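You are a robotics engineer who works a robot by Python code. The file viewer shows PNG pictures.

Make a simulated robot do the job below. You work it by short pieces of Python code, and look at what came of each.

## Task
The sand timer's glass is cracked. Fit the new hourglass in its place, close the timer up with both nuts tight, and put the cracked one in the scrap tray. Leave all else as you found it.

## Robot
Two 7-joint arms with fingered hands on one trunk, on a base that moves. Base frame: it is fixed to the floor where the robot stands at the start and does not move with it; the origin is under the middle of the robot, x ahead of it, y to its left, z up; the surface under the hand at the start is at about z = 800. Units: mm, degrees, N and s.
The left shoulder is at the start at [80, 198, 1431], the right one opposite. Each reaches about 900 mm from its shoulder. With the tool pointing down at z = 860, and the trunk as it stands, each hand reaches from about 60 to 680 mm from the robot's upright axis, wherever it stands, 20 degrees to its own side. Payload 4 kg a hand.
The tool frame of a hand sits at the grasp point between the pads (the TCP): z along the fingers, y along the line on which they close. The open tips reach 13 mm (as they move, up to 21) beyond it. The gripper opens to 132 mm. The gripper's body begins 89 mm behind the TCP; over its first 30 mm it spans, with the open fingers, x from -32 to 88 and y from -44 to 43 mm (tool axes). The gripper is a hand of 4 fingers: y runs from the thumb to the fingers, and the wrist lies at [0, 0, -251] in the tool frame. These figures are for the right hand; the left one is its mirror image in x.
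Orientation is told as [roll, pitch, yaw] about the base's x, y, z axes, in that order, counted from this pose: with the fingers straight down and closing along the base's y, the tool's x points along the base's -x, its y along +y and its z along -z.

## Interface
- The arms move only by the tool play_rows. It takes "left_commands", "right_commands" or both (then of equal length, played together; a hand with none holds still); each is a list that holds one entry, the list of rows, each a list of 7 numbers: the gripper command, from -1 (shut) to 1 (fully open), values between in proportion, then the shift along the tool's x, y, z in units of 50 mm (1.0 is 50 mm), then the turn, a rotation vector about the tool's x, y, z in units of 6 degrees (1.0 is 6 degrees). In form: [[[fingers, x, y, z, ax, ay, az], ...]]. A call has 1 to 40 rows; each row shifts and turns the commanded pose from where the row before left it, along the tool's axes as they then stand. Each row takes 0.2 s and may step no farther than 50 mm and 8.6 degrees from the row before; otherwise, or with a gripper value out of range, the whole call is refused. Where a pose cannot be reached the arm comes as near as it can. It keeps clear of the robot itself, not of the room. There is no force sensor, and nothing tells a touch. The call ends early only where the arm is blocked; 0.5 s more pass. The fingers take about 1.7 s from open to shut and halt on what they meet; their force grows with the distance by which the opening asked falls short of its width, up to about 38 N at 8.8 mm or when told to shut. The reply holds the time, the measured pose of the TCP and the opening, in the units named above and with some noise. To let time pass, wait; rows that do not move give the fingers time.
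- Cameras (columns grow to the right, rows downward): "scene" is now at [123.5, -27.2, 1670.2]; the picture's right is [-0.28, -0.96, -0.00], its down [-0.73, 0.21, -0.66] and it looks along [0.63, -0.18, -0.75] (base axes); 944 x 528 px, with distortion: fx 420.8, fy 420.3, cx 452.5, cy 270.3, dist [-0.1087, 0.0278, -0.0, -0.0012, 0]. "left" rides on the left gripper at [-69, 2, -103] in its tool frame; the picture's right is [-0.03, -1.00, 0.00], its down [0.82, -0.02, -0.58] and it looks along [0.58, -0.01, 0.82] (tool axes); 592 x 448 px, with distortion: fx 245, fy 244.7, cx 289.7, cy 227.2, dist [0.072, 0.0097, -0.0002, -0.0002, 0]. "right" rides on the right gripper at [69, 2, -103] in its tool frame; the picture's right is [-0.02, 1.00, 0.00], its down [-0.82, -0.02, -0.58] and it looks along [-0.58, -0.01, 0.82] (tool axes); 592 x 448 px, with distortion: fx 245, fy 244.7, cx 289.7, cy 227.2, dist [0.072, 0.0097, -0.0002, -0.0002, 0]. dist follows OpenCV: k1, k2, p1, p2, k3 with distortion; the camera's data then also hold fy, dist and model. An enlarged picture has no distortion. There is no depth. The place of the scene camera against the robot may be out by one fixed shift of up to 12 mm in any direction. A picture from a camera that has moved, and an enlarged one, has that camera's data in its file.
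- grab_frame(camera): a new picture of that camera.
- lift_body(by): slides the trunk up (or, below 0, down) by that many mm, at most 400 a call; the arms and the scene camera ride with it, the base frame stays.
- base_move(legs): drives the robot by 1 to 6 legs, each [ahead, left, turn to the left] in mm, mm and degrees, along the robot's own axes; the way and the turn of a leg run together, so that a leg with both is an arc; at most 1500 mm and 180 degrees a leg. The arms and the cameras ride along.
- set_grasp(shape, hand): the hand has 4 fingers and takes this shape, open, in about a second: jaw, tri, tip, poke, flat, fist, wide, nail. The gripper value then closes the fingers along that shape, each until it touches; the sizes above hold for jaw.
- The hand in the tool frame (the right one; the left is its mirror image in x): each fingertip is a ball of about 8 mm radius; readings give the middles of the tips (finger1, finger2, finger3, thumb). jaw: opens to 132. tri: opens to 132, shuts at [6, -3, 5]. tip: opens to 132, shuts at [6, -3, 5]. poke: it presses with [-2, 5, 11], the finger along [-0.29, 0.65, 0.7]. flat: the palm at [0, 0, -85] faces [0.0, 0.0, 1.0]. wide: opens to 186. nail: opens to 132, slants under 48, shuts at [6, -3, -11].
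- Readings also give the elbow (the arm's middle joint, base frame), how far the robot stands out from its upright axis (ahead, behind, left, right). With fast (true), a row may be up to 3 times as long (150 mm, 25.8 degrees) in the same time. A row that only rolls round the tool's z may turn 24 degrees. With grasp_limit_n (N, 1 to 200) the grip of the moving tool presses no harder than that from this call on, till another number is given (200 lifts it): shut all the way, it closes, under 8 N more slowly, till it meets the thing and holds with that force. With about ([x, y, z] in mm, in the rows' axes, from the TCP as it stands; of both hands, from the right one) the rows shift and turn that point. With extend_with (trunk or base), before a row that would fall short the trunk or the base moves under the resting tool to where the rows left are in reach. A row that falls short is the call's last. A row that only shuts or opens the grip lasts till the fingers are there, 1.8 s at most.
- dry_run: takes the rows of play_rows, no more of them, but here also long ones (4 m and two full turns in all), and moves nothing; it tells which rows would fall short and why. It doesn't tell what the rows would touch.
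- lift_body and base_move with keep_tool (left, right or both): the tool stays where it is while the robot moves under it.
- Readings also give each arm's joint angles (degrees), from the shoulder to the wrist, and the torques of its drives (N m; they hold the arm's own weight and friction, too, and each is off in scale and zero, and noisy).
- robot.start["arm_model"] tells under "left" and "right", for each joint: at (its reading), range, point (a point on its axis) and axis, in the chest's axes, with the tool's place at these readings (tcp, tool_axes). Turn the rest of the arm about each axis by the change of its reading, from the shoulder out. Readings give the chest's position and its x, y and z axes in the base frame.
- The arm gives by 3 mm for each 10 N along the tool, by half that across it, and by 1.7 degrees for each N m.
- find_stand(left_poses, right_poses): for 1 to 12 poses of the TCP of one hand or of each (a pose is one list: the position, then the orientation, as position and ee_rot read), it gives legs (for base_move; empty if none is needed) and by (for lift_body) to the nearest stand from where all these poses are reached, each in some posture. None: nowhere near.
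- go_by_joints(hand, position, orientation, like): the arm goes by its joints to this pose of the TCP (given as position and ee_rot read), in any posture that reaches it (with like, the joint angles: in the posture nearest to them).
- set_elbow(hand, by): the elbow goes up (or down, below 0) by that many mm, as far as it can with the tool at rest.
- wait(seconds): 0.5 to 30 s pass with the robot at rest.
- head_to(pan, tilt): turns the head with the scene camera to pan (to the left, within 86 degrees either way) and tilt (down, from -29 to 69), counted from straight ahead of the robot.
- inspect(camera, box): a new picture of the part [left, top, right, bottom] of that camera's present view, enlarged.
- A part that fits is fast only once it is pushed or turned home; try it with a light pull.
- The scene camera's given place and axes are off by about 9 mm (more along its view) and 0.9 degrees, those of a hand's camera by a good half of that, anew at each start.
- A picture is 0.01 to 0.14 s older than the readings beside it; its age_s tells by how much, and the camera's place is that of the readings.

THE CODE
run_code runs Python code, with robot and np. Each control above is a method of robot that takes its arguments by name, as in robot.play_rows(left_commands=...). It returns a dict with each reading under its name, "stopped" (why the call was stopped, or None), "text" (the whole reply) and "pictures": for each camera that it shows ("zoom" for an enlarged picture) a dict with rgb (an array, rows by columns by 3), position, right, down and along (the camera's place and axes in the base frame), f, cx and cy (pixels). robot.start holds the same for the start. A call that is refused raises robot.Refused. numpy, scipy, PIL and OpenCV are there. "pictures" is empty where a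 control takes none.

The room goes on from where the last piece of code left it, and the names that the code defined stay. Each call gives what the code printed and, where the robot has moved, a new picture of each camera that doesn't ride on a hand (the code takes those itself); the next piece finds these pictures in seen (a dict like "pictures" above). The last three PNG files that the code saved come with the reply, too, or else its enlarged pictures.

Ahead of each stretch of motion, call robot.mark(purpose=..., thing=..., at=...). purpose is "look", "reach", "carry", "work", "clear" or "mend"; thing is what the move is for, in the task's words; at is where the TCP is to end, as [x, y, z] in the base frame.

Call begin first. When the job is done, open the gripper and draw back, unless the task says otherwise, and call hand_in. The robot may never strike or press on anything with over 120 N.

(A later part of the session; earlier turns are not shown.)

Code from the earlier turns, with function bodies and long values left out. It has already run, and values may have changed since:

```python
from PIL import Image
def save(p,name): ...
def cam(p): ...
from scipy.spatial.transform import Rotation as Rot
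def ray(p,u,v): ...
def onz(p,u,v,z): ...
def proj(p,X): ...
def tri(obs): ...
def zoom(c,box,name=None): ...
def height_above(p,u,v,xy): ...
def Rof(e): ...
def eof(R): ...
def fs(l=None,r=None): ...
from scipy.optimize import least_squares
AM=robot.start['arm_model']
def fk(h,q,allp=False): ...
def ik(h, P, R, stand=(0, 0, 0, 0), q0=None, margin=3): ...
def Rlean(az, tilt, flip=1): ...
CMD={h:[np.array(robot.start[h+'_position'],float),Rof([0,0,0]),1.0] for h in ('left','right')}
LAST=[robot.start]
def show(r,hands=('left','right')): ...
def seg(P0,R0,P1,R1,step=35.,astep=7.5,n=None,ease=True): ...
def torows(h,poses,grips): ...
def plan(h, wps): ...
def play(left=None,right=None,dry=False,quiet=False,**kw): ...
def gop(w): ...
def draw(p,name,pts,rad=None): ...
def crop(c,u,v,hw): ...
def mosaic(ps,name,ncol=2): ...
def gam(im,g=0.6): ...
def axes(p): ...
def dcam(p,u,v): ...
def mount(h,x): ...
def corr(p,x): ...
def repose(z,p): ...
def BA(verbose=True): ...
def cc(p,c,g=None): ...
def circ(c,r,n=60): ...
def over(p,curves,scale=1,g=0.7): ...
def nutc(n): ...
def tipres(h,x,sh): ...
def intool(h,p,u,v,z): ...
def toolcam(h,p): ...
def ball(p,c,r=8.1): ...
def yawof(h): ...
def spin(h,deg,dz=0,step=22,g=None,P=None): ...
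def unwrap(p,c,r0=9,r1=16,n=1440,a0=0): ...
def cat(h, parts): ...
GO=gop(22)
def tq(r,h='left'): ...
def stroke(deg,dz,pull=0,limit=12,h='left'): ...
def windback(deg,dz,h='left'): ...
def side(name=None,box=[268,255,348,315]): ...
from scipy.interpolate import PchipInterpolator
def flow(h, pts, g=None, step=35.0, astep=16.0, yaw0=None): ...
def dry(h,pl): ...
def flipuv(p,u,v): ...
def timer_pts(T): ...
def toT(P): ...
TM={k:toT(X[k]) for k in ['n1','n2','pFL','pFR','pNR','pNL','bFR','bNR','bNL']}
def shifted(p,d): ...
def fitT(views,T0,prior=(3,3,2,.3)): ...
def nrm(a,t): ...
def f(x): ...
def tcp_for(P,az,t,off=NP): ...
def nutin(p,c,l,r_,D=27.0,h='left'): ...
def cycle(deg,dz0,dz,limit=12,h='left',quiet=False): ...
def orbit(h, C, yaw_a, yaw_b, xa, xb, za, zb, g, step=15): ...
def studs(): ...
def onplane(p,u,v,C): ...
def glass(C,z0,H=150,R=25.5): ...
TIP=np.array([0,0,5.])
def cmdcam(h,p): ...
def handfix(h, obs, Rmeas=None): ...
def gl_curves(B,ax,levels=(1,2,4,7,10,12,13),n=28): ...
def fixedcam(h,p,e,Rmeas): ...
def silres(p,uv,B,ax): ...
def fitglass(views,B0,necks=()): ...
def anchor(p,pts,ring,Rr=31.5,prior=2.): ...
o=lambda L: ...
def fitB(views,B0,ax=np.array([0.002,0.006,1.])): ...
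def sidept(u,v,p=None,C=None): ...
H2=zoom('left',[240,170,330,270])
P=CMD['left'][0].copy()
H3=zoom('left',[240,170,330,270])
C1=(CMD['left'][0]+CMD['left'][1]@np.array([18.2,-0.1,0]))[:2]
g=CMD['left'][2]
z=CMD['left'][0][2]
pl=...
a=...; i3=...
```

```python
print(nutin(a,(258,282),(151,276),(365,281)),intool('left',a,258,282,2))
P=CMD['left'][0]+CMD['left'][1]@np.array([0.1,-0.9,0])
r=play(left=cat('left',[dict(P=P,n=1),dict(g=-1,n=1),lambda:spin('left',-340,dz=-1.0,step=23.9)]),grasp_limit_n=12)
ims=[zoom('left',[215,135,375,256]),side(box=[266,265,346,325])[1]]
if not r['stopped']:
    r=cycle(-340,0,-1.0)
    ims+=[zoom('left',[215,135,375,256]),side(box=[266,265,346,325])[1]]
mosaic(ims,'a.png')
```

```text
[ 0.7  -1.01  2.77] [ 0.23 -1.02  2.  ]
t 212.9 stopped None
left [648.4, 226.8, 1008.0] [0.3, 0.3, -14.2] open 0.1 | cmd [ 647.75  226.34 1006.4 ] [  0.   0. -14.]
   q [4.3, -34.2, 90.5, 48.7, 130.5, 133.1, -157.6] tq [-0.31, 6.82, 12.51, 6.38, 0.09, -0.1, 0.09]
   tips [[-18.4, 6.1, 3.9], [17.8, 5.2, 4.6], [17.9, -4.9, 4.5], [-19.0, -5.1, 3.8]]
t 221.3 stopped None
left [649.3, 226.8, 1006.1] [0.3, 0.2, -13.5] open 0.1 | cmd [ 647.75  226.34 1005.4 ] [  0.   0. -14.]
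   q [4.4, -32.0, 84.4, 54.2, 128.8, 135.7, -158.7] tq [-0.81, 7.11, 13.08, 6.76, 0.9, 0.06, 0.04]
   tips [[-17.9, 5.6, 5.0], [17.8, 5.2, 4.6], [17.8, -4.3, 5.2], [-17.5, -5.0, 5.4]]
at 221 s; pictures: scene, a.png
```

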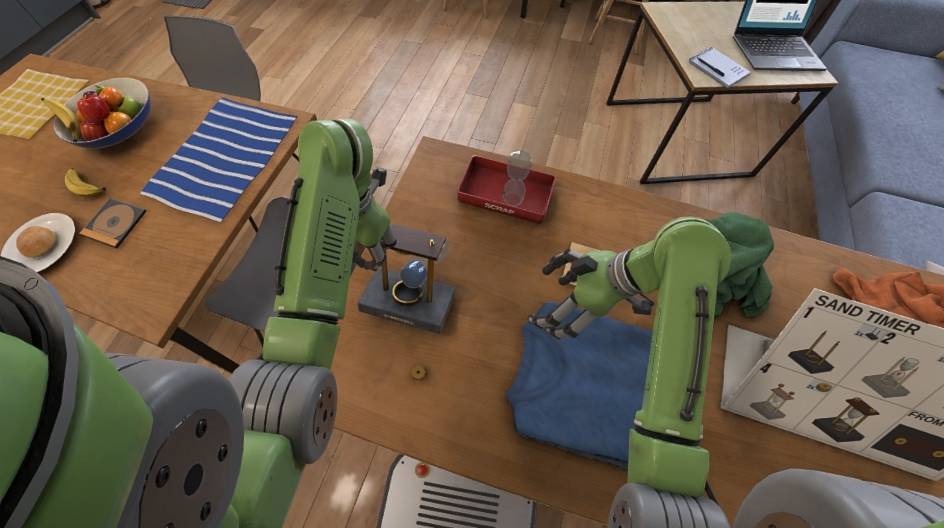

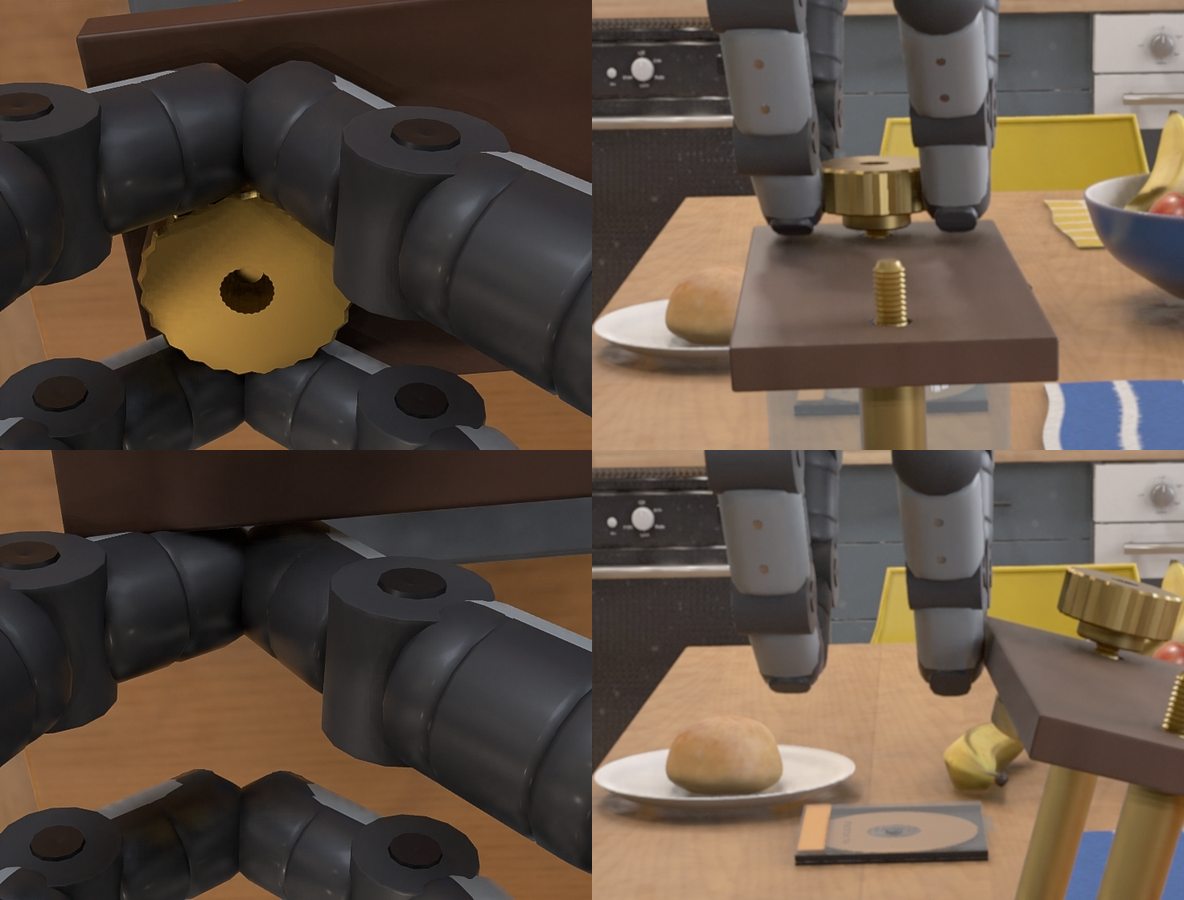

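```python
ZS50=zoom('scene',[340,200,480,345],'a.png'); R50=robot.grab_frame(camera='right')['pictures']['right']; ZR50=zoom('right',[170,110,400,320]); Image.fromarray(gam(ZR50['rgb'][::-1,::-1],0.8)).save('b.png')
L50=robot.grab_frame(camera='left')['pictures']['left']; Image.fromarray(gam(L50['rgb'],0.7)).save('c.png')
print(LAST[0]['text'])
```

```text
time_s: 221.3
left_position: [649.3, 226.8, 1006.1]
left_ee_rot: [0.3, 0.2, -13.5]
left_opening: 0.1
left_shape: tri
left_fingertips: [[-17.9, 5.6, 5.0], [17.8, 5.2, 4.6], [17.8, -4.3, 5.2], [-17.5, -5.0, 5.4]]
left_joint angles: [4.4, -32.0, 84.4, 54.2, 128.8, 135.7, -158.7]
left_joint torques: [-0.81, 7.11, 13.08, 6.76, 0.9, 0.06, 0.04]
left_elbow: [345.7, 201.7, 1205.2]
right_position: [612.4, -91.0, 1012.5]
right_ee_rot: [-0.1, -29.8, 79.9]
right_opening: 76.2
right_shape: jaw
right_fingertips: [[18.2, 46.3, 4.5], [-18.4, 45.9, 6.5], [-17.8, -45.7, 5.1], [19.1, -45.8, 4.8]]
right_joint angles: [3.0, -41.3, 73.5, 75.3, 75.3, -126.8, -120.2]
right_joint torques: [-0.22, 4.01, 10.97, 6.71, 0.44, 0.35, -0.06]
right_elbow: [287.8, -198.8, 1173.9]
left joints allow a turn about the tool's z of: [10.0, -350.0]
trunk travel left (down, up): [-827.0, 13.0]
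robot x, y, heading: [202.2, -0.1, -0.1]
stands out: [543.0, 275.0, 285.0, 276.0]
chest position: [202.2, 0.5, 1423.2]
chest axes: [[1.0, -0.0014, -0.0006], [0.0014, 1.0, -0.0006], [0.0006, 0.0006, 1.0]]
head pan, tilt: [10.0, 62.1]
at 221 s; pictures: a.png, b.png, c.png
```

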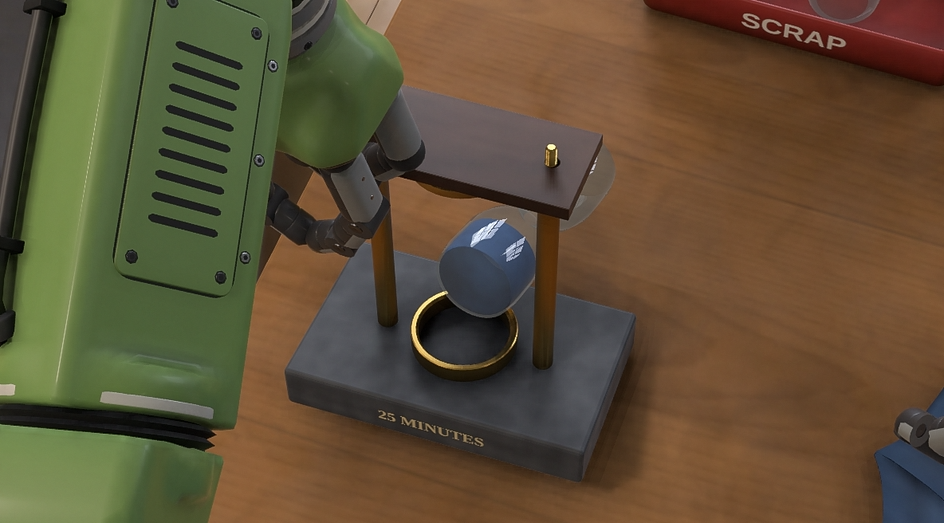

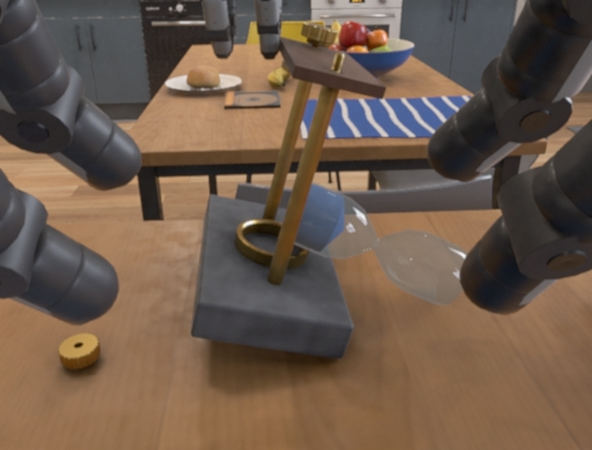

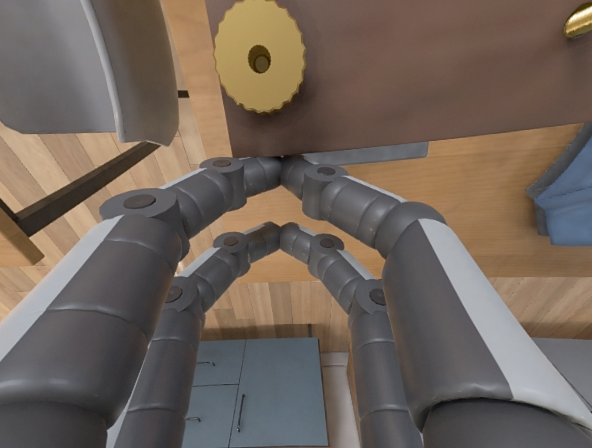

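```python
r=robot.wait(seconds=1.0)
ZS51=zoom('scene',[375,215,465,315],'a.png'); ZR51=zoom('right',[205,165,315,240]); Image.fromarray(gam(ZR51['rgb'][::-1,::-1],0.8)).save('b.png')
ZS52=zoom('scene',[340,200,480,345]); print(np.abs(ZS52['rgb'].astype(float)-ZS50['rgb']).mean()); show(r,['left'])
ZR52=zoom('right',[170,110,400,320]); Image.fromarray(gam(ZR52['rgb'][::-1,::-1],0.8)).save('c.png')
```

```text
1.3714344935238898
t 222.3 stopped None
left [649.2, 226.6, 1006.2] [0.3, 0.2, -13.4] open 0.1 | cmd [ 647.75  226.34 1005.4 ] [  0.   0. -14.]
   q [4.4, -32.0, 84.4, 54.2, 128.8, 135.8, -158.7] tq [-0.42, 7.74, 12.78, 6.97, 0.85, -0.08, 0.02]
   tips [[-17.9, 5.6, 5.0], [17.8, 5.2, 4.6], [17.8, -4.3, 5.2], [-17.5, -5.0, 5.4]]
at 222 s; pictures: scene, a.png, b.png, c.png
```

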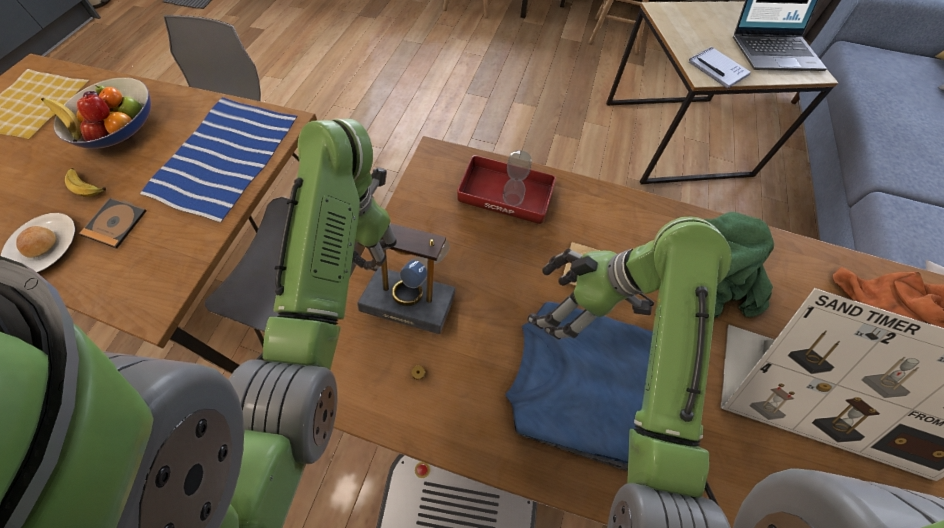

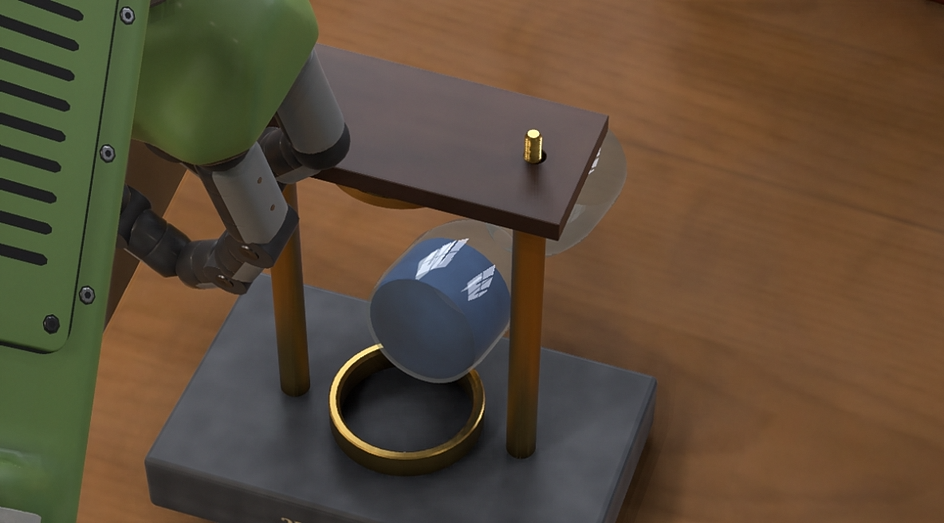

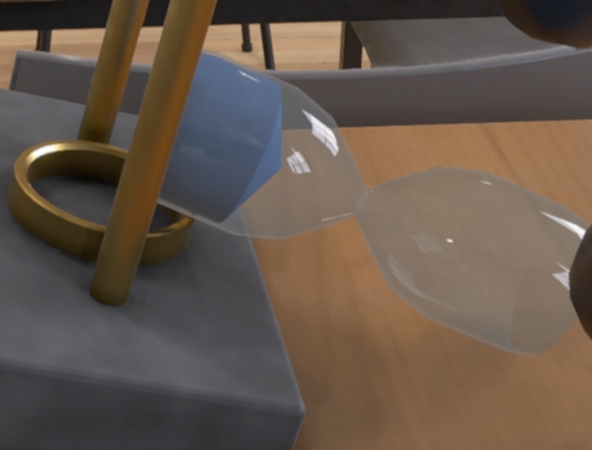

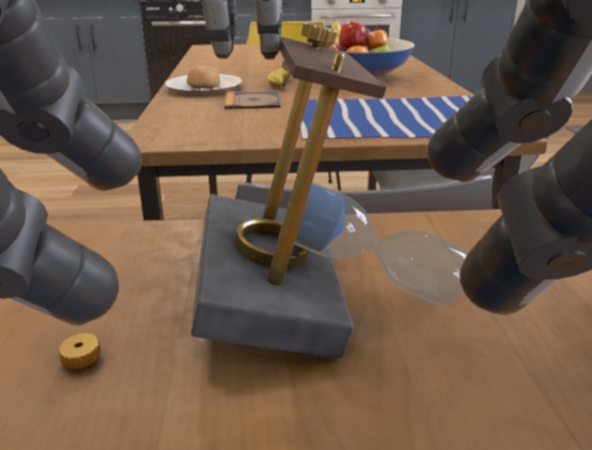

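```python
S=shifted(cc(ZS50,'scene'),np.array([-0.5,1.2,0.5])); Rq=shifted(cc(ZR52,'right'),np.array([0,-1,0.]))
TM['f1']=np.array([0,47.9,829.75]); TM['f2']=np.array([0,-47.9,829.75])
oS={'t2':(551,146),'bFR':(634,316),'bNR':(583,461),'bNL':(285,369),'pFR':(602,135),'pNR':(567,210),'f2':(543,362),'f1':(387,320)}
oR={k:flipuv(ZR52,*uv) for k,uv in {'t2':(341,57),'bNR':(193,319),'bFR':(353,325),'bNL':(210,197),'pNR':(294,66),'pFR':(385,85)}.items()}
def tilted(x):
    # x: pivot middle x,y, turn, tilt, roll, dz ; pivot = far bottom edge
    R=Rot.from_euler('z',x[2],degrees=True).as_matrix()@Rot.from_euler('y',x[3],degrees=True).as_matrix()@Rot.from_euler('x',x[4],degrees=True).as_matrix()
    return lambda p: R@(np.array(p,float)-[54,0,799.8])+[x[0],x[1],799.8+x[5]]
def f(x):
    w_=tilted(x[:6]); out=[x[4]/0.3,x[5]/0.5]+list(x[6:]/1.2)
    for p,o,d in ((S,oS,x[6:9]),(Rq,oR,x[9:12])):
        for k,uv in o.items(): out+=list((proj(shifted(p,d),w_(TM[k]))-uv)/1.5)
    return out
s=least_squares(f,np.r_[696,173,-6.5,15,0,0,np.zeros(6)],loss='soft_l1'); print(s.x,np.round(s.fun,1)); TT=s.x[:6]; wt=tilted(TT)
dS=S['position']+s.x[6:9]-cc(ZS50,'scene')['position']; dR=Rq['position']+s.x[9:12]-cc(ZR52,'right')['position']
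S1_=shifted(cc(ZS51,'scene'),dS); R1_=shifted(cc(ZR51,'right'),dR)
ss=[(370,310),(380,280),(400,255),(420,236),(450,222),(480,222),(380,345),(405,372),(440,382),(468,372),(495,345),(510,322),(610,130),(622,150),(626,175),(615,205),(585,238),(560,252)]
sr=[flipuv(ZR51,*uv) for uv in [(210,53),(245,63),(300,88),(335,128),(358,175),(165,203),(220,230),(275,239),(345,222),(375,189),(440,167),(485,172),(540,195),(580,222),(360,228),(388,285),(425,315),(480,340),(530,355),(552,347),(575,322)]]
def axof(az,el): az,el=np.radians([az,el]); return np.array([np.cos(el)*np.cos(az),np.cos(el)*np.sin(az),np.sin(el)])
def fitlying(views,N0,az0,el0,necks=()):
    x0=np.r_[N0,az0,el0]
    def f(x):
        x=x-10+x0; ax=axof(x[3],x[4]); B=x[:3]-75*ax; out=[silres(p,uv,B,ax)/0.6 for p,pts in views for uv in pts]
        for p,uv in necks:
            o,d=ray(p,*uv); out+=list(np.cross(d,x[:3]-o)/0.7)
        return out
    s=least_squares(f,np.full(5,10.),diff_step=1e-2,jac='3-point',loss='soft_l1'); x=s.x-10+x0; print('neck',x[:3],'az,el',x[3:],'rms',np.std(s.fun)); return x[:3],axof(x[3],x[4])
GN_,GA=fitlying([(S1_,ss),(R1_,sr)],[735,160,850],-15,-20,[(R1_,flipuv(ZR51,363,203))])
print('sand end',GN_-75*GA,'top end',GN_+75*GA)
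Rt=np.array([wt(np.array([54,0,799.8])+e_)-wt([54,0,799.8]) for e_ in np.eye(3)]).T
def intimer(P): return Rt.T@(P-wt([54,0,799.8]))+[54,0,799.8]
print('in timer frame',intimer(GN_-75*GA),intimer(GN_),intimer(GN_+75*GA))
for k in ('t1','t2','pNL','pNR','pFL','pFR'): print(k,wt(TM[k]))
mosaic([over(S1_,gl_curves(GN_-75*GA,GA))[:450,200:792],over(R1_,gl_curves(GN_-75*GA,GA))[::-1,::-1]],'a.png')
```

```text
[696.4  170.94  -7.    15.26  -0.12  -0.     0.    -0.78  -0.12  -0.
   0.78   0.14] [-0.4 -0.   0.  -0.6 -0.1 -0.   0.6  0.1  0.   0.1  2.2 -0.7 -0.4 -3.9
 -1.1  0.4 -0.4  0.2  0.6  0.2 -0.3  0.7  1.   0.2  0.5  2.3 -3.   9.9
  0.4 -2.8 -0.   2.2 -0.2 -0.4  0.5 -2.5]
neck [735.78 154.19 851.47] az,el [-14.21 -26.02] rms 1.8257143918576597
sand end [670.45 170.74 884.37] top end [801.12 137.65 818.57]
in timer frame [  6.92  -3.52 874.61] [ 80.09 -11.95 860.46] [153.25 -20.38 846.3 ]
t1 [ 703.29  218.77 1008.7 ]
t2 [ 691.66  123.68 1008.88]
pNL [ 674.98  239.92 1005.1 ]
pNR [ 659.07  108.89 1005.23]
pFL [729.6  233.33 990.08]
pFR [713.77 102.84 990.32]
at 222 s; pictures: a.png
```

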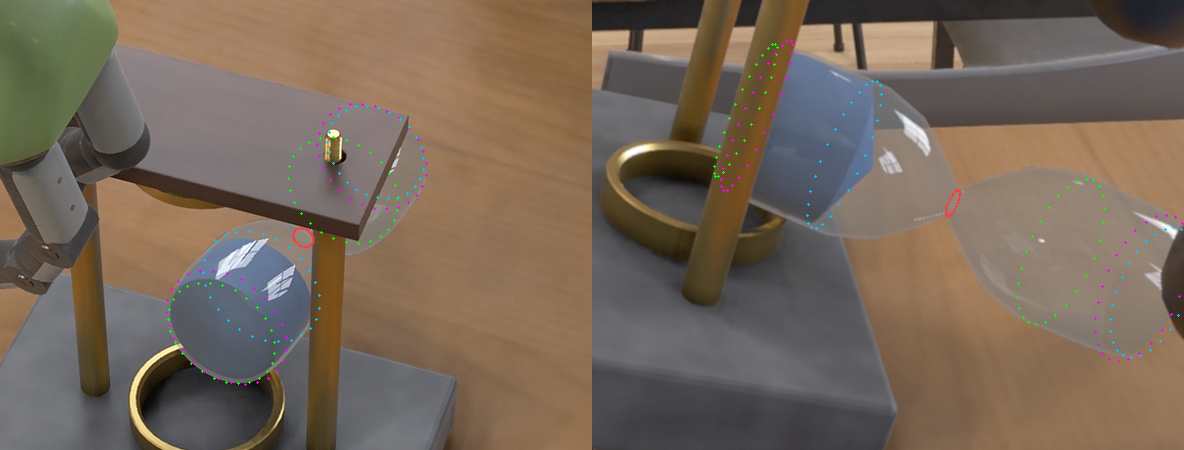

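```python
def Rgrasp(GA,rho,lean=0):
    l=np.cross(GA,[0,0,1.]); l/=np.linalg.norm(l)      # toward -y for GA along +x
    u=np.cross(l,GA)
    b=np.cos(np.radians(rho))*u+np.sin(np.radians(rho))*l   # toward the wrist
    b2=np.cos(np.radians(lean))*b+np.sin(np.radians(lean))*GA; x=np.cos(np.radians(lean))*GA-np.sin(np.radians(lean))*b
    z=-b2; return np.stack([x,np.cross(z,x),z],1)
rng=np.random.default_rng(0)
def iks(h,P,R,st,n=14):
    rg=np.array(AM[h]['range']); sols=[]
    for i in range(n):
        q0=rg[:,0]+rng.random(7)*(rg[:,1]-rg[:,0]); q0[:4]=[-15,10,25,45]
        q,e=ik(h,P,R,st,q0,margin=2)
        if e<1 and not any(np.abs(q[4:]-s_[4:]).max()<40 for s_ in sols): sols.append(q)
    return sols
for lift in (-7,-60):
    for rho,lean in ((35,0),(45,0),(55,0),(45,10)):
        R=Rgrasp(GA,rho,lean); P=GN_-R@TIP
        print(lift,rho,lean,'wrist',P-251*R[:,2],[np.round(q) for q in iks('right',P,R,(202,0,0,lift))])
    for az in (83.5,65):
      for lean in (0,10):
        R=Rgrasp(np.array([0,0,1.]),0) if False else None
        a_=np.radians(az); zt=np.array([np.cos(a_)*np.cos(np.radians(lean)),np.sin(a_)*np.cos(np.radians(lean)),-np.sin(np.radians(lean))]); xt=np.array([0,0,1.])-zt[2]*zt; xt/=np.linalg.norm(xt); R=np.stack([xt,np.cross(zt,xt),zt],1)
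        P=np.array([643,178,905.])-R@TIP; print('  insert',lift,az,lean,[np.round(q) for q in iks('right',P,R,(202,0,0,lift))])
```

```text
-7 35 0 wrist [ 788.91  -10.73 1039.92] []
-7 45 0 wrist [ 768.32  -40.78 1014.15] []
-7 55 0 wrist [746.74 -64.9  983.43] []
-7 45 10 wrist [806.55 -47.62 992.18] []
  insert -7 83.5 0 [array([-20.,  12.,  11.,  30., 130., -82., -17.]), array([-20.,  15.,   2.,  38., -97.,  82., 118.])]
  insert -7 83.5 10 [array([-20.,   3.,  14.,  50., 111., -72.,  -2.]), array([ -20.,   -4.,   40.,   21., -104.,   73.,  129.])]
  insert -7 65 0 [array([-29.,  -1.,   7.,  54., 140., -53., -31.]), array([-29.,  -9.,  49.,   4., -63.,  66., 101.])]
  insert -7 65 10 [array([-30., -21.,  66.,   4., -69.,  51., 116.]), array([-30.,  -4.,   2.,  72., 112., -41., -10.])]
-60 35 0 wrist [ 788.91  -10.73 1039.92] [array([-20.,  40.,  11.,  23.,  71., -91., 147.]), array([ -20.,   43.,   19.,    4., -158.,   84.,  -89.])]
-60 45 0 wrist [ 768.32  -40.78 1014.15] [array([ -18.,   30.,   17.,   26., -152.,   87.,  -89.]), array([-18.,  29.,  25.,  14.,  78., -84., 137.])]
-60 55 0 wrist [746.74 -64.9  983.43] [array([ -16.,   24.,   17.,   29., -141.,   83.,  -93.]), array([-16.,  25.,  32.,   4.,  88., -78., 123.])]
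-60 45 10 wrist [806.55 -47.62 992.18] []
  insert -60 83.5 0 [array([-20.,  -5.,  33.,  35., 125., -79.,  -7.]), array([ -20.,   -1.,   21.,   48., -101.,   78.,  133.])]
  insert -60 83.5 10 [array([-20.,  -5.,  21.,  61., 106., -73.,  11.]), array([ -20.,  -10.,   34.,   51., -113.,   73.,  148.])]
  insert -60 65 0 [array([-29.,  -8.,   9.,  71., 126., -46., -18.]), array([-29., -24.,  70.,   4., -65.,  60., 109.])]
  insert -60 65 10 [array([-30., -33.,  71.,  25., -81.,  43., 137.]), array([-30., -19.,  27.,  70., 101., -40.,   3.])]
at 222 s; pictures: none, as the robot has not moved
```

```python
def handpts(yt,cam=1):
    S_=[]
    for sx in (-18,18):
        for sy in (-1,1):
            ch=[np.array([sx,sy*yt,5.]),np.array([sx,sy*(yt+14.5),-10]),np.array([sx,sy*(57+(yt-34)*.5),-46]),np.array([sx,sy*33,-89])]
            S_.append((np.array([sx,sy*(yt+1),13.]),4.5,'nail'))
            for i,(a_,b_) in enumerate(zip(ch[:-1],ch[1:])):
                for t in np.linspace(0,1,5): S_.append((a_+(b_-a_)*t,8.5 if (i==0 and t<.6) else 12,'finger%d'%i))
    for x in (-15,15):
        for y in (-25,0,25): S_.append((np.array([x,y,-107.]),21,'body'))
    for z in (-130,-155,-180): S_.append((np.array([0,0,z]),40,'flange'))
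    S_.append((np.array([0,0,-215]),48,'wrist')); S_.append((np.array([0,0,-251]),60,'wrist'))
    S_.append((np.array([cam*78,0,-108]),24,'camera')); S_.append((np.array([cam*55,0,-135]),16,'camera'))
    return S_
def sdbox(p,c,h): q=np.abs(p-c)-h; return np.linalg.norm(np.maximum(q,0))+min(q.max(),0)
def timer_sd(p):
    d={'base':sdbox(p,np.array([0,0,814.8]),np.array([54,90,15.])),'plate':sdbox(p,np.array([0,0,986.5]),np.array([28.5,66,3.8]))}
    for n_,y in (('post1',47.9),('post2',-47.9)): d[n_]=np.hypot(np.hypot(p[0],p[1]-y),max(0,p[2]-1002,830-p[2]))-6
    d['ring']=np.hypot(max(0,np.hypot(p[0],p[1])-31.5),max(0,p[2]-841))
    return d
LP=[(CMD['left'][0]+CMD['left'][1]@c,r_) for c,r_,_ in handpts(6,-1)]
def clear(P,R,yt,tf=None,left=True):
    best={}
    for c,r_,n_ in handpts(yt):
        Q=P+R@c; d=timer_sd((tf or intimer)(Q)); d['table']=Q[2]-799.8
        if left: d['left']=min(np.linalg.norm(Q-c2)-r2 for c2,r2 in LP)
        for k,v in d.items():
            if k not in best or v-r_<best[k][0]: best[k]=(round(v-r_,1),n_)
    return best
for rho in (20,28,36):
    for lean,sh in ((0,0),(0,4),(-8,2)):
        R=Rgrasp(GA,rho,lean); P=GN_+sh*GA-R@TIP; W_=P-251*R[:,2]
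        c=clear(P,R,35); print(rho,lean,sh,{k:(float(v[0]),v[1]) for k,v in c.items() if v[0]<45},'reach',round(np.linalg.norm(W_-[280,-198,1363])),round(np.linalg.norm(W_-[313,-181,1363])))
```

```text
20 0 0 {'base': (9.0, 'nail'), 'plate': (29.3, 'flange'), 'post2': (38.5, 'finger0'), 'ring': (31.5, 'finger0'), 'table': (21.5, 'nail')} reach 658 625
20 0 4 {'base': (9.2, 'nail'), 'plate': (33.2, 'flange'), 'post2': (42.4, 'finger0'), 'ring': (34.6, 'finger0'), 'table': (19.7, 'nail')} reach 662 629
20 -8 2 {'base': (6.9, 'nail'), 'plate': (12.7, 'flange'), 'post2': (36.5, 'flange'), 'ring': (31.9, 'finger0'), 'table': (22.3, 'nail')} reach 632 599
28 0 0 {'base': (5.1, 'nail'), 'plate': (28.0, 'flange'), 'post2': (37.3, 'finger0'), 'ring': (28.9, 'finger0'), 'table': (17.7, 'nail')} reach 642 610
28 0 4 {'base': (5.4, 'nail'), 'plate': (32.0, 'flange'), 'post2': (41.2, 'finger0'), 'ring': (32.2, 'finger0'), 'table': (16.0, 'nail')} reach 646 614
28 -8 2 {'base': (3.3, 'nail'), 'plate': (11.2, 'flange'), 'post2': (37.3, 'finger0'), 'ring': (29.5, 'finger0'), 'table': (18.5, 'nail')} reach 615 583
36 0 0 {'base': (1.6, 'nail'), 'plate': (31.5, 'flange'), 'post2': (36.1, 'finger0'), 'ring': (26.5, 'finger0'), 'table': (14.4, 'nail')} reach 630 599
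36 0 4 {'base': (2.4, 'nail'), 'plate': (35.3, 'flange'), 'post2': (40.1, 'finger0'), 'ring': (30.0, 'finger0'), 'table': (12.7, 'nail')} reach 633 602
36 -8 2 {'base': (0.5, 'nail'), 'plate': (15.8, 'flange'), 'post2': (36.0, 'finger1'), 'ring': (27.4, 'finger0'), 'table': (15.0, 'nail')} reach 602 571
at 222 s; pictures: none, as the robot has not moved
```

```python
Rg=Rgrasp(GA,25,-3); Pg=GN_+2*GA-Rg@TIP; print(Pg,eof(Rg),clear(Pg,Rg,34))
for lift in (-77,-87):
    print(lift,'L',ik('left',CMD['left'][0],CMD['left'][1],(202,0,0,lift),q0=[4,-32,88,54,115,155,-165],margin=2))
    for back in (0,30,70): print('  R',back,ik('right',Pg-back*Rg[:,2],Rg,(202,0,0,lift),q0=[-20,35,15,25,65,-95,150],margin=2),{k:(float(v[0]),v[1]) for k,v in clear(Pg-back*Rg[:,2],Rg,34).items() if v[0]<45})
```

```text
[738.71 151.28 854.78] [-24.42 -23.29 164.41] {'base': (np.float64(6.2), 'nail'), 'plate': (np.float64(22.9), 'flange'), 'post1': (np.float64(59.2), 'finger0'), 'post2': (np.float64(39.1), 'finger0'), 'ring': (np.float64(30.7), 'finger0'), 'table': (np.float64(19.2), 'nail'), 'left': (np.float64(105.0), 'finger2')}
-77 L (array([   4.07,  -32.08,   93.  ,   53.23,  117.63,  150.49, -170.  ]), np.float64(5.149872987622174))
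  R 0 (array([-23.35,  43.33,  12.99,  20.66,  63.02, -96.33, 156.43]), np.float64(8.394192596728554e-05)) {'base': (6.2, 'nail'), 'plate': (22.9, 'flange'), 'post2': (39.1, 'finger0'), 'ring': (30.7, 'finger0'), 'table': (19.2, 'nail')}
  R 30 (array([ -21.68,   38.72,   20.97,   22.07,   65.47, -102.89,  160.63]), np.float64(6.570010729483748e-05)) {'base': (32.5, 'nail'), 'plate': (27.9, 'body'), 'post2': (44.0, 'finger0'), 'table': (44.3, 'nail')}
  R 70 (array([ -19.47,   35.44,   29.08,   22.06,   68.73, -110.18,  164.95]), np.float64(0.00014078075731277116)) {'plate': (40.6, 'finger1')}
-87 L (array([   3.72,  -31.93,   93.  ,   54.11,  116.8 ,  151.36, -170.  ]), np.float64(11.852801093618403))
  R 0 (array([-23.35,  40.99,  16.65,  21.49,  63.87, -98.7 , 158.67]), np.float64(3.249570076551187e-05)) {'base': (6.2, 'nail'), 'plate': (22.9, 'flange'), 'post2': (39.1, 'finger0'), 'ring': (30.7, 'finger0'), 'table': (19.2, 'nail')}
  R 30 (array([ -21.68,   37.24,   23.75,   22.49,   66.32, -104.86,  162.5 ]), np.float64(9.496958555165366e-05)) {'base': (32.5, 'nail'), 'plate': (27.9, 'body'), 'post2': (44.0, 'finger0'), 'table': (44.3, 'nail')}
  R 70 (array([ -19.47,   34.54,   31.46,   21.95,   69.57, -111.81,  166.52]), np.float64(0.00015830371437772838)) {'plate': (40.6, 'finger1')}
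at 222 s; pictures: none, as the robot has not moved
```

```python
np.set_printoptions(precision=1,suppress=True)
for st in [(202,0,0,-50),(202,0,0,-60),(202,0,0,-68),(202,0,15,-7),(202,0,20,-7),(202,0,24,-7),(202,0,10,-45),(232,-10,12,-7)]:
    ql,el=ik('left',CMD['left'][0],CMD['left'][1],st,q0=[4,-32,88,54,120,145,-160],margin=2)
    qr,er=ik('right',Pg,Rg,st,q0=[-20,35,15,25,65,-95,150],margin=2); q2,e2=ik('right',Pg-60*Rg[:,2],Rg,st,q0=qr,margin=2)
    print(st,'L',ql,round(el,1),'R',qr,round(er,1),q2[6].round(),round(e2,1))
```

```text
(202, 0, 0, -50) L [   4.4  -32.3   90.1   53.4  122.2  144.9 -166.1] 0.0 R [-23.4  57.8  -7.9  18.4  60.4 -87.1 147.6] 0.0 162.0 0.0
(202, 0, 0, -60) L [   4.4  -32.7   92.5   52.2  121.   146.5 -167.4] 0.0 R [-23.4  49.3   4.3  19.   61.5 -91.5 151.9] 0.0 161.0 0.0
(202, 0, 0, -68) L [   4.4  -32.3   93.    52.4  118.8  149.2 -169.6] 0.0 R [-23.4  46.    9.   19.8  62.2 -93.9 154.2] 0.0 163.0 0.0
(202, 0, 15, -7) L [ -13.   -14.9   73.7   47.5  129.4  135.3 -156.6] 0.0 R [ -7.7  28.9  16.9  27.8  61.9 -93.1 152.6] 0.0 161.0 0.0
(202, 0, 20, -7) L [ -18.3   -9.3   70.4   44.7  130.1  134.3 -155.6] 0.0 R [ -2.1  21.3  22.2  33.   63.1 -96.8 155.4] 0.0 163.0 0.0
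(202, 0, 24, -7) L [ -22.3   -4.8   67.5   42.5  130.8  133.2 -154.9] 0.0 R [  2.5  16.4  25.3  36.7  64.  -99.3 157. ] 0.0 164.0 0.0
(202, 0, 10, -45) L [  -7.5  -21.    83.7   47.8  123.6  143.3 -162.9] 0.0 R [-13.1  29.5  21.2  27.7  63.6 -98.1 157.8] 0.0 165.0 0.0
(232, -10, 12, -7) L [  -8.1  -26.9   79.7   54.3  128.3  136.8 -159.6] 0.0 R [-13.4  23.4  20.7  31.7  62.1 -93.6 156.3] 0.0 164.0 0.0
at 222 s; pictures: none, as the robot has not moved
```

```python
robot.mark(purpose='mend',thing='new hourglass',at=[float(x) for x in Pg])
r=robot.lift_body(by=-53,keep_tool='left'); print(r['stopped']); show(r); print(r['chest position'])
ZS53=zoom('scene',[335,180,485,345],'a.png')
d=robot.dry_run(left_commands=[[[-1,0,0,0,0,0,0]]],right_commands=[[[CMD['right'][2],0,0,0,0,0,0]]]); print(d['text'])
```

```text
None
t 223.9 stopped None
left [649.3, 226.8, 1006.1] [0.3, 0.2, -13.5] open 0.1 | cmd [ 647.8  226.3 1005.4] [  0.   0. -14.]
   q [4.4, -32.7, 91.3, 52.8, 121.7, 145.3, -165.9] tq [-0.48, 8.01, 12.65, 6.56, 0.59, -0.1, 0.04]
   tips [[-17.9, 5.6, 5.0], [17.8, 5.2, 4.6], [17.8, -4.3, 5.2], [-17.5, -5.0, 5.4]]
right [613.9, -90.6, 959.8] [-0.2, -29.9, 79.8] open 76.2 | cmd [ 615.  -90. 1008.] [  0. -30.  80.]
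   q [3.0, -39.1, 68.8, 77.8, 75.3, -126.8, -120.2] tq [-0.18, 4.54, 11.1, 6.6, 0.53, 0.22, -0.03]
   tips [[18.2, 46.3, 4.5], [-18.4, 45.9, 6.5], [-17.8, -45.7, 5.1], [19.1, -45.8, 4.8]]
[201.4, 1.1, 1378.4]
every row is in reach
left fingertips at the last pose, as now bent (base frame): [[667.0, 227.0, 1001.0], [632.0, 236.0, 1001.0], [630.0, 226.0, 1001.0], [665.0, 217.0, 1001.0]]
right fingertips at the last pose, as now bent (base frame): [[566.0, -95.0, 945.0], [572.0, -64.0, 962.0], [662.0, -80.0, 963.0], [657.0, -112.0, 945.0]]
at 224 s; pictures: scene, a.png
```

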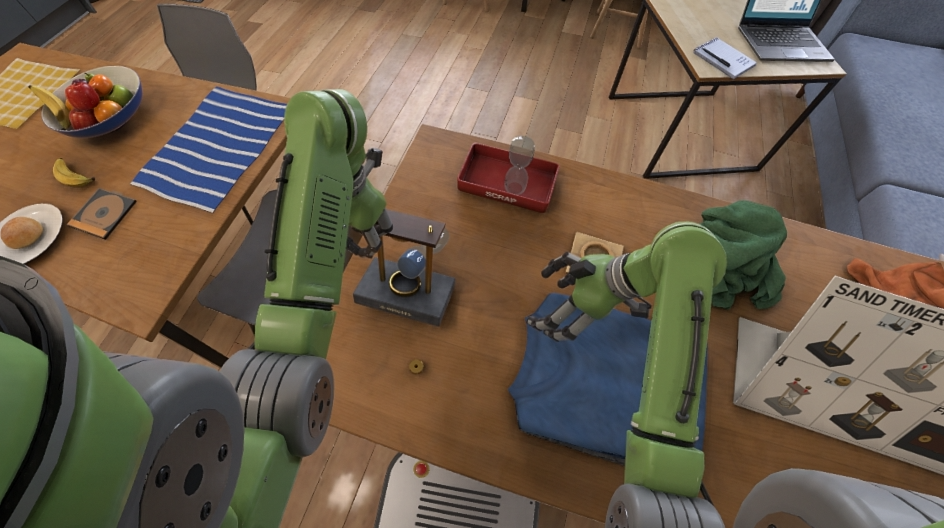

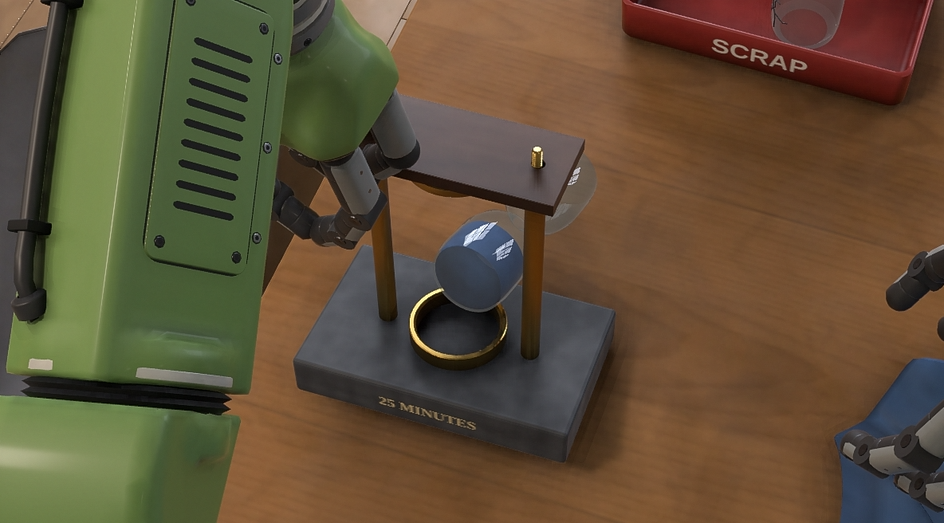

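```python
CMD['right'][0]=np.array([615,-90,957.5])
def swingroll(R0_,R1_,extra=0):
    a_=np.cross(R0_[:,2],R1_[:,2]); ang=np.arctan2(np.linalg.norm(a_),R0_[:,2]@R1_[:,2]); a_=a_/max(np.linalg.norm(a_),1e-9)
    Rs_=Rot.from_rotvec(a_*ang).as_matrix()@R0_; D=Rs_.T@R1_; phi=np.degrees(np.arctan2(D[1,0],D[0,0]))+extra
    return (lambda t,s=None: Rot.from_rotvec(a_*ang*t).as_matrix()@R0_@Rot.from_euler('z',phi*(t if s is None else s),degrees=True).as_matrix()),phi,np.degrees(ang)
def flow2(h,pts,ts,Rf,n,g):
    # pts: positions, ts: orientation parameter at each; n rows, eased
    K=np.array([list(CMD[h][0])+[0]]+[list(p)+[t] for p,t in zip(pts,ts)],float)
    c=np.linalg.norm(np.diff(K[:,:3],axis=0),axis=1)/np.linalg.norm(np.diff(K[:,:3],axis=0),axis=1).sum()+np.abs(np.diff(K[:,3]))*2; T=np.r_[0,np.cumsum(c)]
    w_=np.ones(n); w_[0]=w_[-1]=.5; Q=PchipInterpolator(T,K,axis=0)(np.cumsum(w_)/w_.sum()*T[-1])
    return [(q[:3],Rf(q[3])) for q in Q],[g]*n
Rf,phi,sw=swingroll(CMD['right'][1],Rg,360); print(phi,sw)
OFFR=np.array([0,1.5,-2.5])
pre=Pg-70*Rg[:,2]+OFFR
pl=flow2('right',[(700,-35,985),(768,60,965),pre],[.45,.97,1.0],Rf,20,gop(53))
for P,R in pl[0][::2]+pl[0][-1:]: print(P,{k:(float(v[0]),v[1]) for k,v in clear(P,R,35).items() if v[0]<50})
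ok=dry('right',pl)
```

```text
285.6885777656784 18.637710221366852
[621.1 -87.3 960.5] {}
[644.7 -75.2 971.2] {}
[666.9 -61.5 979.2] {}
[687.1 -46.3 984. ] {}
[705.6 -30.  984.9] {}
[725.5 -13.9 983.6] {}
[744.8   3.6 980.4] {}
[760.1  25.  975. ] {'plate': (42.5, 'finger0')}
[767.7  52.7 967.1] {'plate': (38.0, 'finger0')}
[759.6 102.  927.2] {'plate': (40.3, 'finger1')}
[755.2 118.1 910.8] {'plate': (41.5, 'finger1')}
20 every row is in reach
at 224 s; pictures: scene
```

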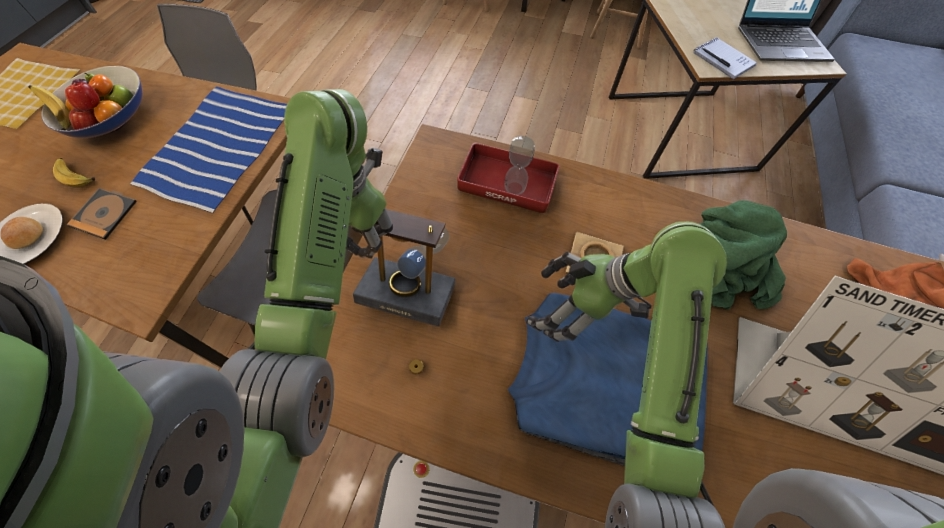

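```python
r=play(right=pl,fast=True); show(r,['left']); print(r['chest position'])
R54=robot.grab_frame(camera='right')['pictures']['right']; ZR54=zoom('right',[170,60,410,300],'b.png'); ZS54=zoom('scene',[370,180,520,330],'a.png')
Image.fromarray(gam(R54['rgb'],0.8)).save('c.png')
```

```text
t 228.4 stopped None
right [754.6, 115.7, 912.2] [-24.2, -23.4, 164.0] open 53.2 | cmd [755.2 118.1 910.8] [-24.4 -23.3 164.4]
   q [-19.6, 35.7, 35.9, 9.5, 65.5, -103.5, 159.0] tq [-0.29, 18.14, 12.51, 6.51, 0.51, 0.22, -0.04]
   tips [[17.9, 33.9, 5.6], [-17.9, 33.3, 4.7], [-18.3, -34.0, 5.1], [18.5, -35.2, 5.2]]
t 228.4 stopped None
left [649.7, 226.9, 1006.1] [0.2, 0.2, -13.5] open 0.1 | cmd [ 647.8  226.3 1005.4] [  0.   0. -14.]
   q [4.4, -34.2, 96.5, 49.7, 120.7, 146.6, -166.9] tq [0.0, 7.81, 12.52, 6.55, 0.32, -0.35, 0.12]
   tips [[-17.2, 5.0, 4.9], [17.8, 5.2, 4.6], [17.8, -4.3, 5.2], [-17.5, -5.0, 5.4]]
[201.5, 1.3, 1362.3]
at 228 s; pictures: scene, b.png, a.png, c.png
```

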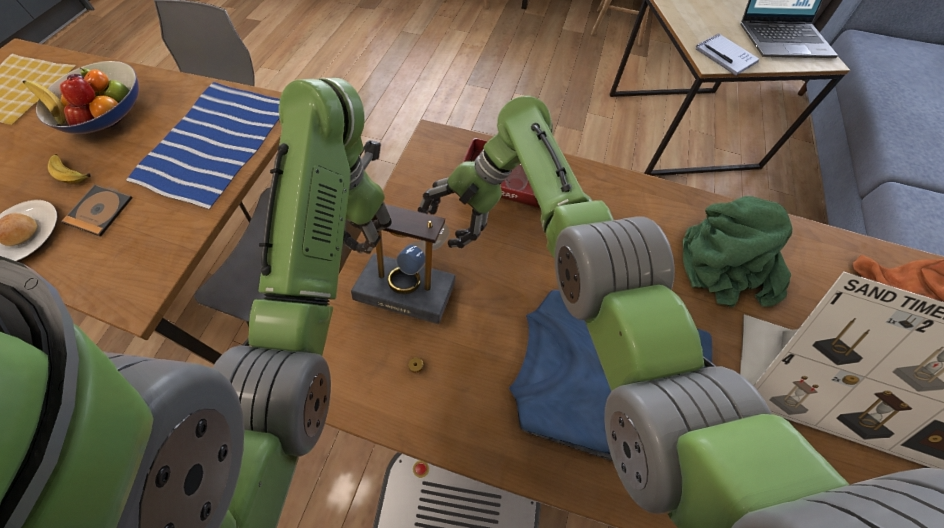

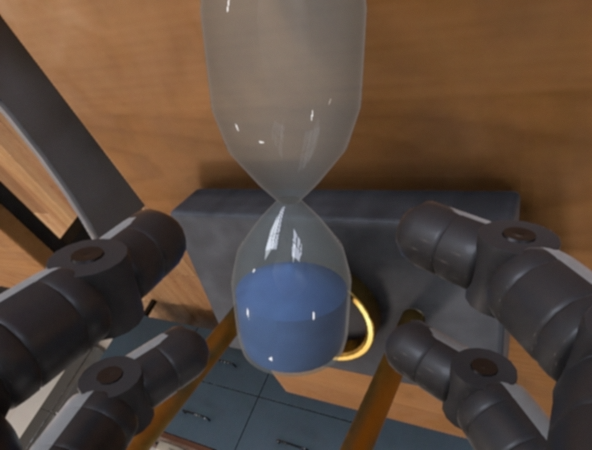

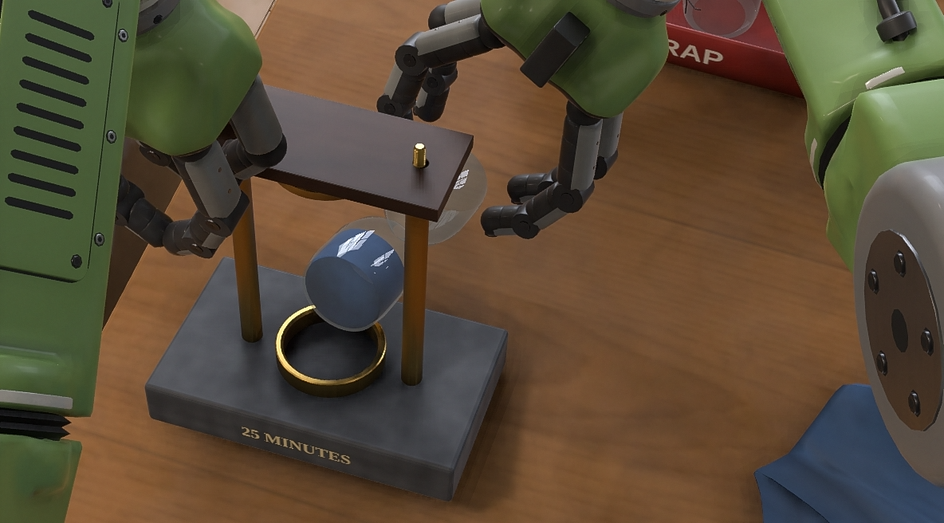

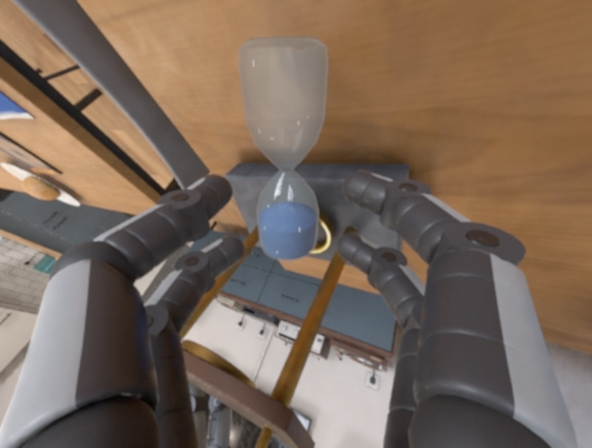

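```python
sr=[(203,0),(207,60),(213,110),(230,152),(272,198),(366,0),(364,60),(360,110),(347,150),(305,197),(272,206),(248,235),(235,262),(232,295),(238,340),(250,362),(275,372),(310,372),(338,358),(348,330),(351,285),(345,245),(310,208)]
s2=[(283,37),(250,40),(240,52),(318,39),(328,52)]
Z=cmdcam('right',ZR54); Z2=cmdcam('right',R54)
N_,A_=fitlying([(Z,sr),(Z2,s2)],GN_+OFFR,-14,-26,[(Z,(289,201))])
Rc=CMD['right'][1]; print('neck in tool',Rc.T@(N_-CMD['right'][0]),'axis in tool',np.round(Rc.T@A_*100,1))
print('earlier fit',Rc.T@(GN_+OFFR-CMD['right'][0]),np.round(Rc.T@GA*100,1))
Image.fromarray(over(Z,gl_curves(N_-75*A_,A_))).save('a.png')
print('base corners in cmd frame', onz(Z,521,194,829+OFFR[2]), wt(TM['bFR']))
```

```text
neck [736.7 158.7 847.3] az,el [-17.7 -21.2] rms 1.2420660717185146
neck in tool [-1.2 -2.2 77.5] axis in tool [99.9  1.6 -4.7]
earlier fit [-2.   0.  74.9] [99.9 -0.   5.2]
base corners in cmd frame [712.6  79.9 826.5] [693.4  81.2 828.9]
at 228 s; pictures: a.png
```

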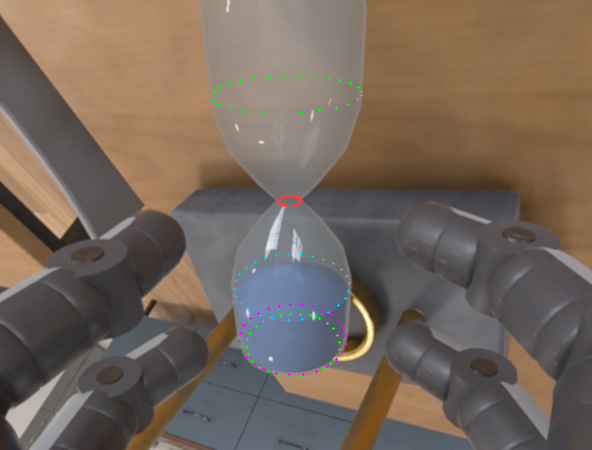

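```python
np.set_printoptions(precision=2,suppress=True)
P0=CMD['right'][0].copy(); Rn=Rc@Rot.from_euler('z',0.8,degrees=True).as_matrix()
Pf=P0+Rc@np.array([0.3,-2.1,71.0])
print({k:(float(v[0]),v[1]) for k,v in clear(Pf-OFFR,Rn,34).items() if v[0]<45})
if dry('right',plan('right',[dict(P=Pf,R=Rn,n=5)])):
    r=play(right=[dict(P=Pf-25*Rn[:,2],R=Rn,n=3)]); show(r,['left']); print(r['chest position'])
    R55=robot.grab_frame(camera='right')['pictures']['right']; ZR55=zoom('right',[170,60,410,300],'b.png'); ZS55=zoom('scene',[370,180,520,330],'a.png')
```

```text
{'base': (6.4, 'nail'), 'plate': (23.2, 'flange'), 'post2': (38.9, 'finger0'), 'ring': (29.5, 'finger0'), 'table': (19.1, 'nail')}
5 every row is in reach
t 229.4 stopped None
right [745.0, 140.9, 875.2] [-24.1, -23.5, 163.6] open 53.2 | cmd [745.47 142.57 873.03] [-24.11 -23.62 163.61]
   q [-22.3, 41.3, 23.7, 10.4, 62.4, -95.1, 154.6] tq [0.21, 17.8, 12.16, 6.31, 0.48, 0.12, -0.03]
   tips [[17.9, 33.9, 5.6], [-17.9, 33.3, 4.7], [-18.3, -34.0, 5.1], [18.5, -35.2, 5.2]]
t 229.4 stopped None
left [649.5, 227.1, 1006.0] [0.2, 0.2, -13.4] open 0.1 | cmd [ 647.75  226.34 1005.4 ] [  0.   0. -14.]
   q [4.4, -34.2, 96.5, 49.7, 120.7, 146.6, -166.9] tq [-0.16, 7.55, 12.8, 6.28, 0.3, -0.33, 0.16]
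   tips [[-17.2, 5.0, 4.9], [17.8, 5.2, 4.6], [17.8, -4.3, 5.2], [-17.5, -5.0, 5.4]]
[201.3, 1.4, 1362.3]
at 229 s; pictures: scene, b.png, a.png
```

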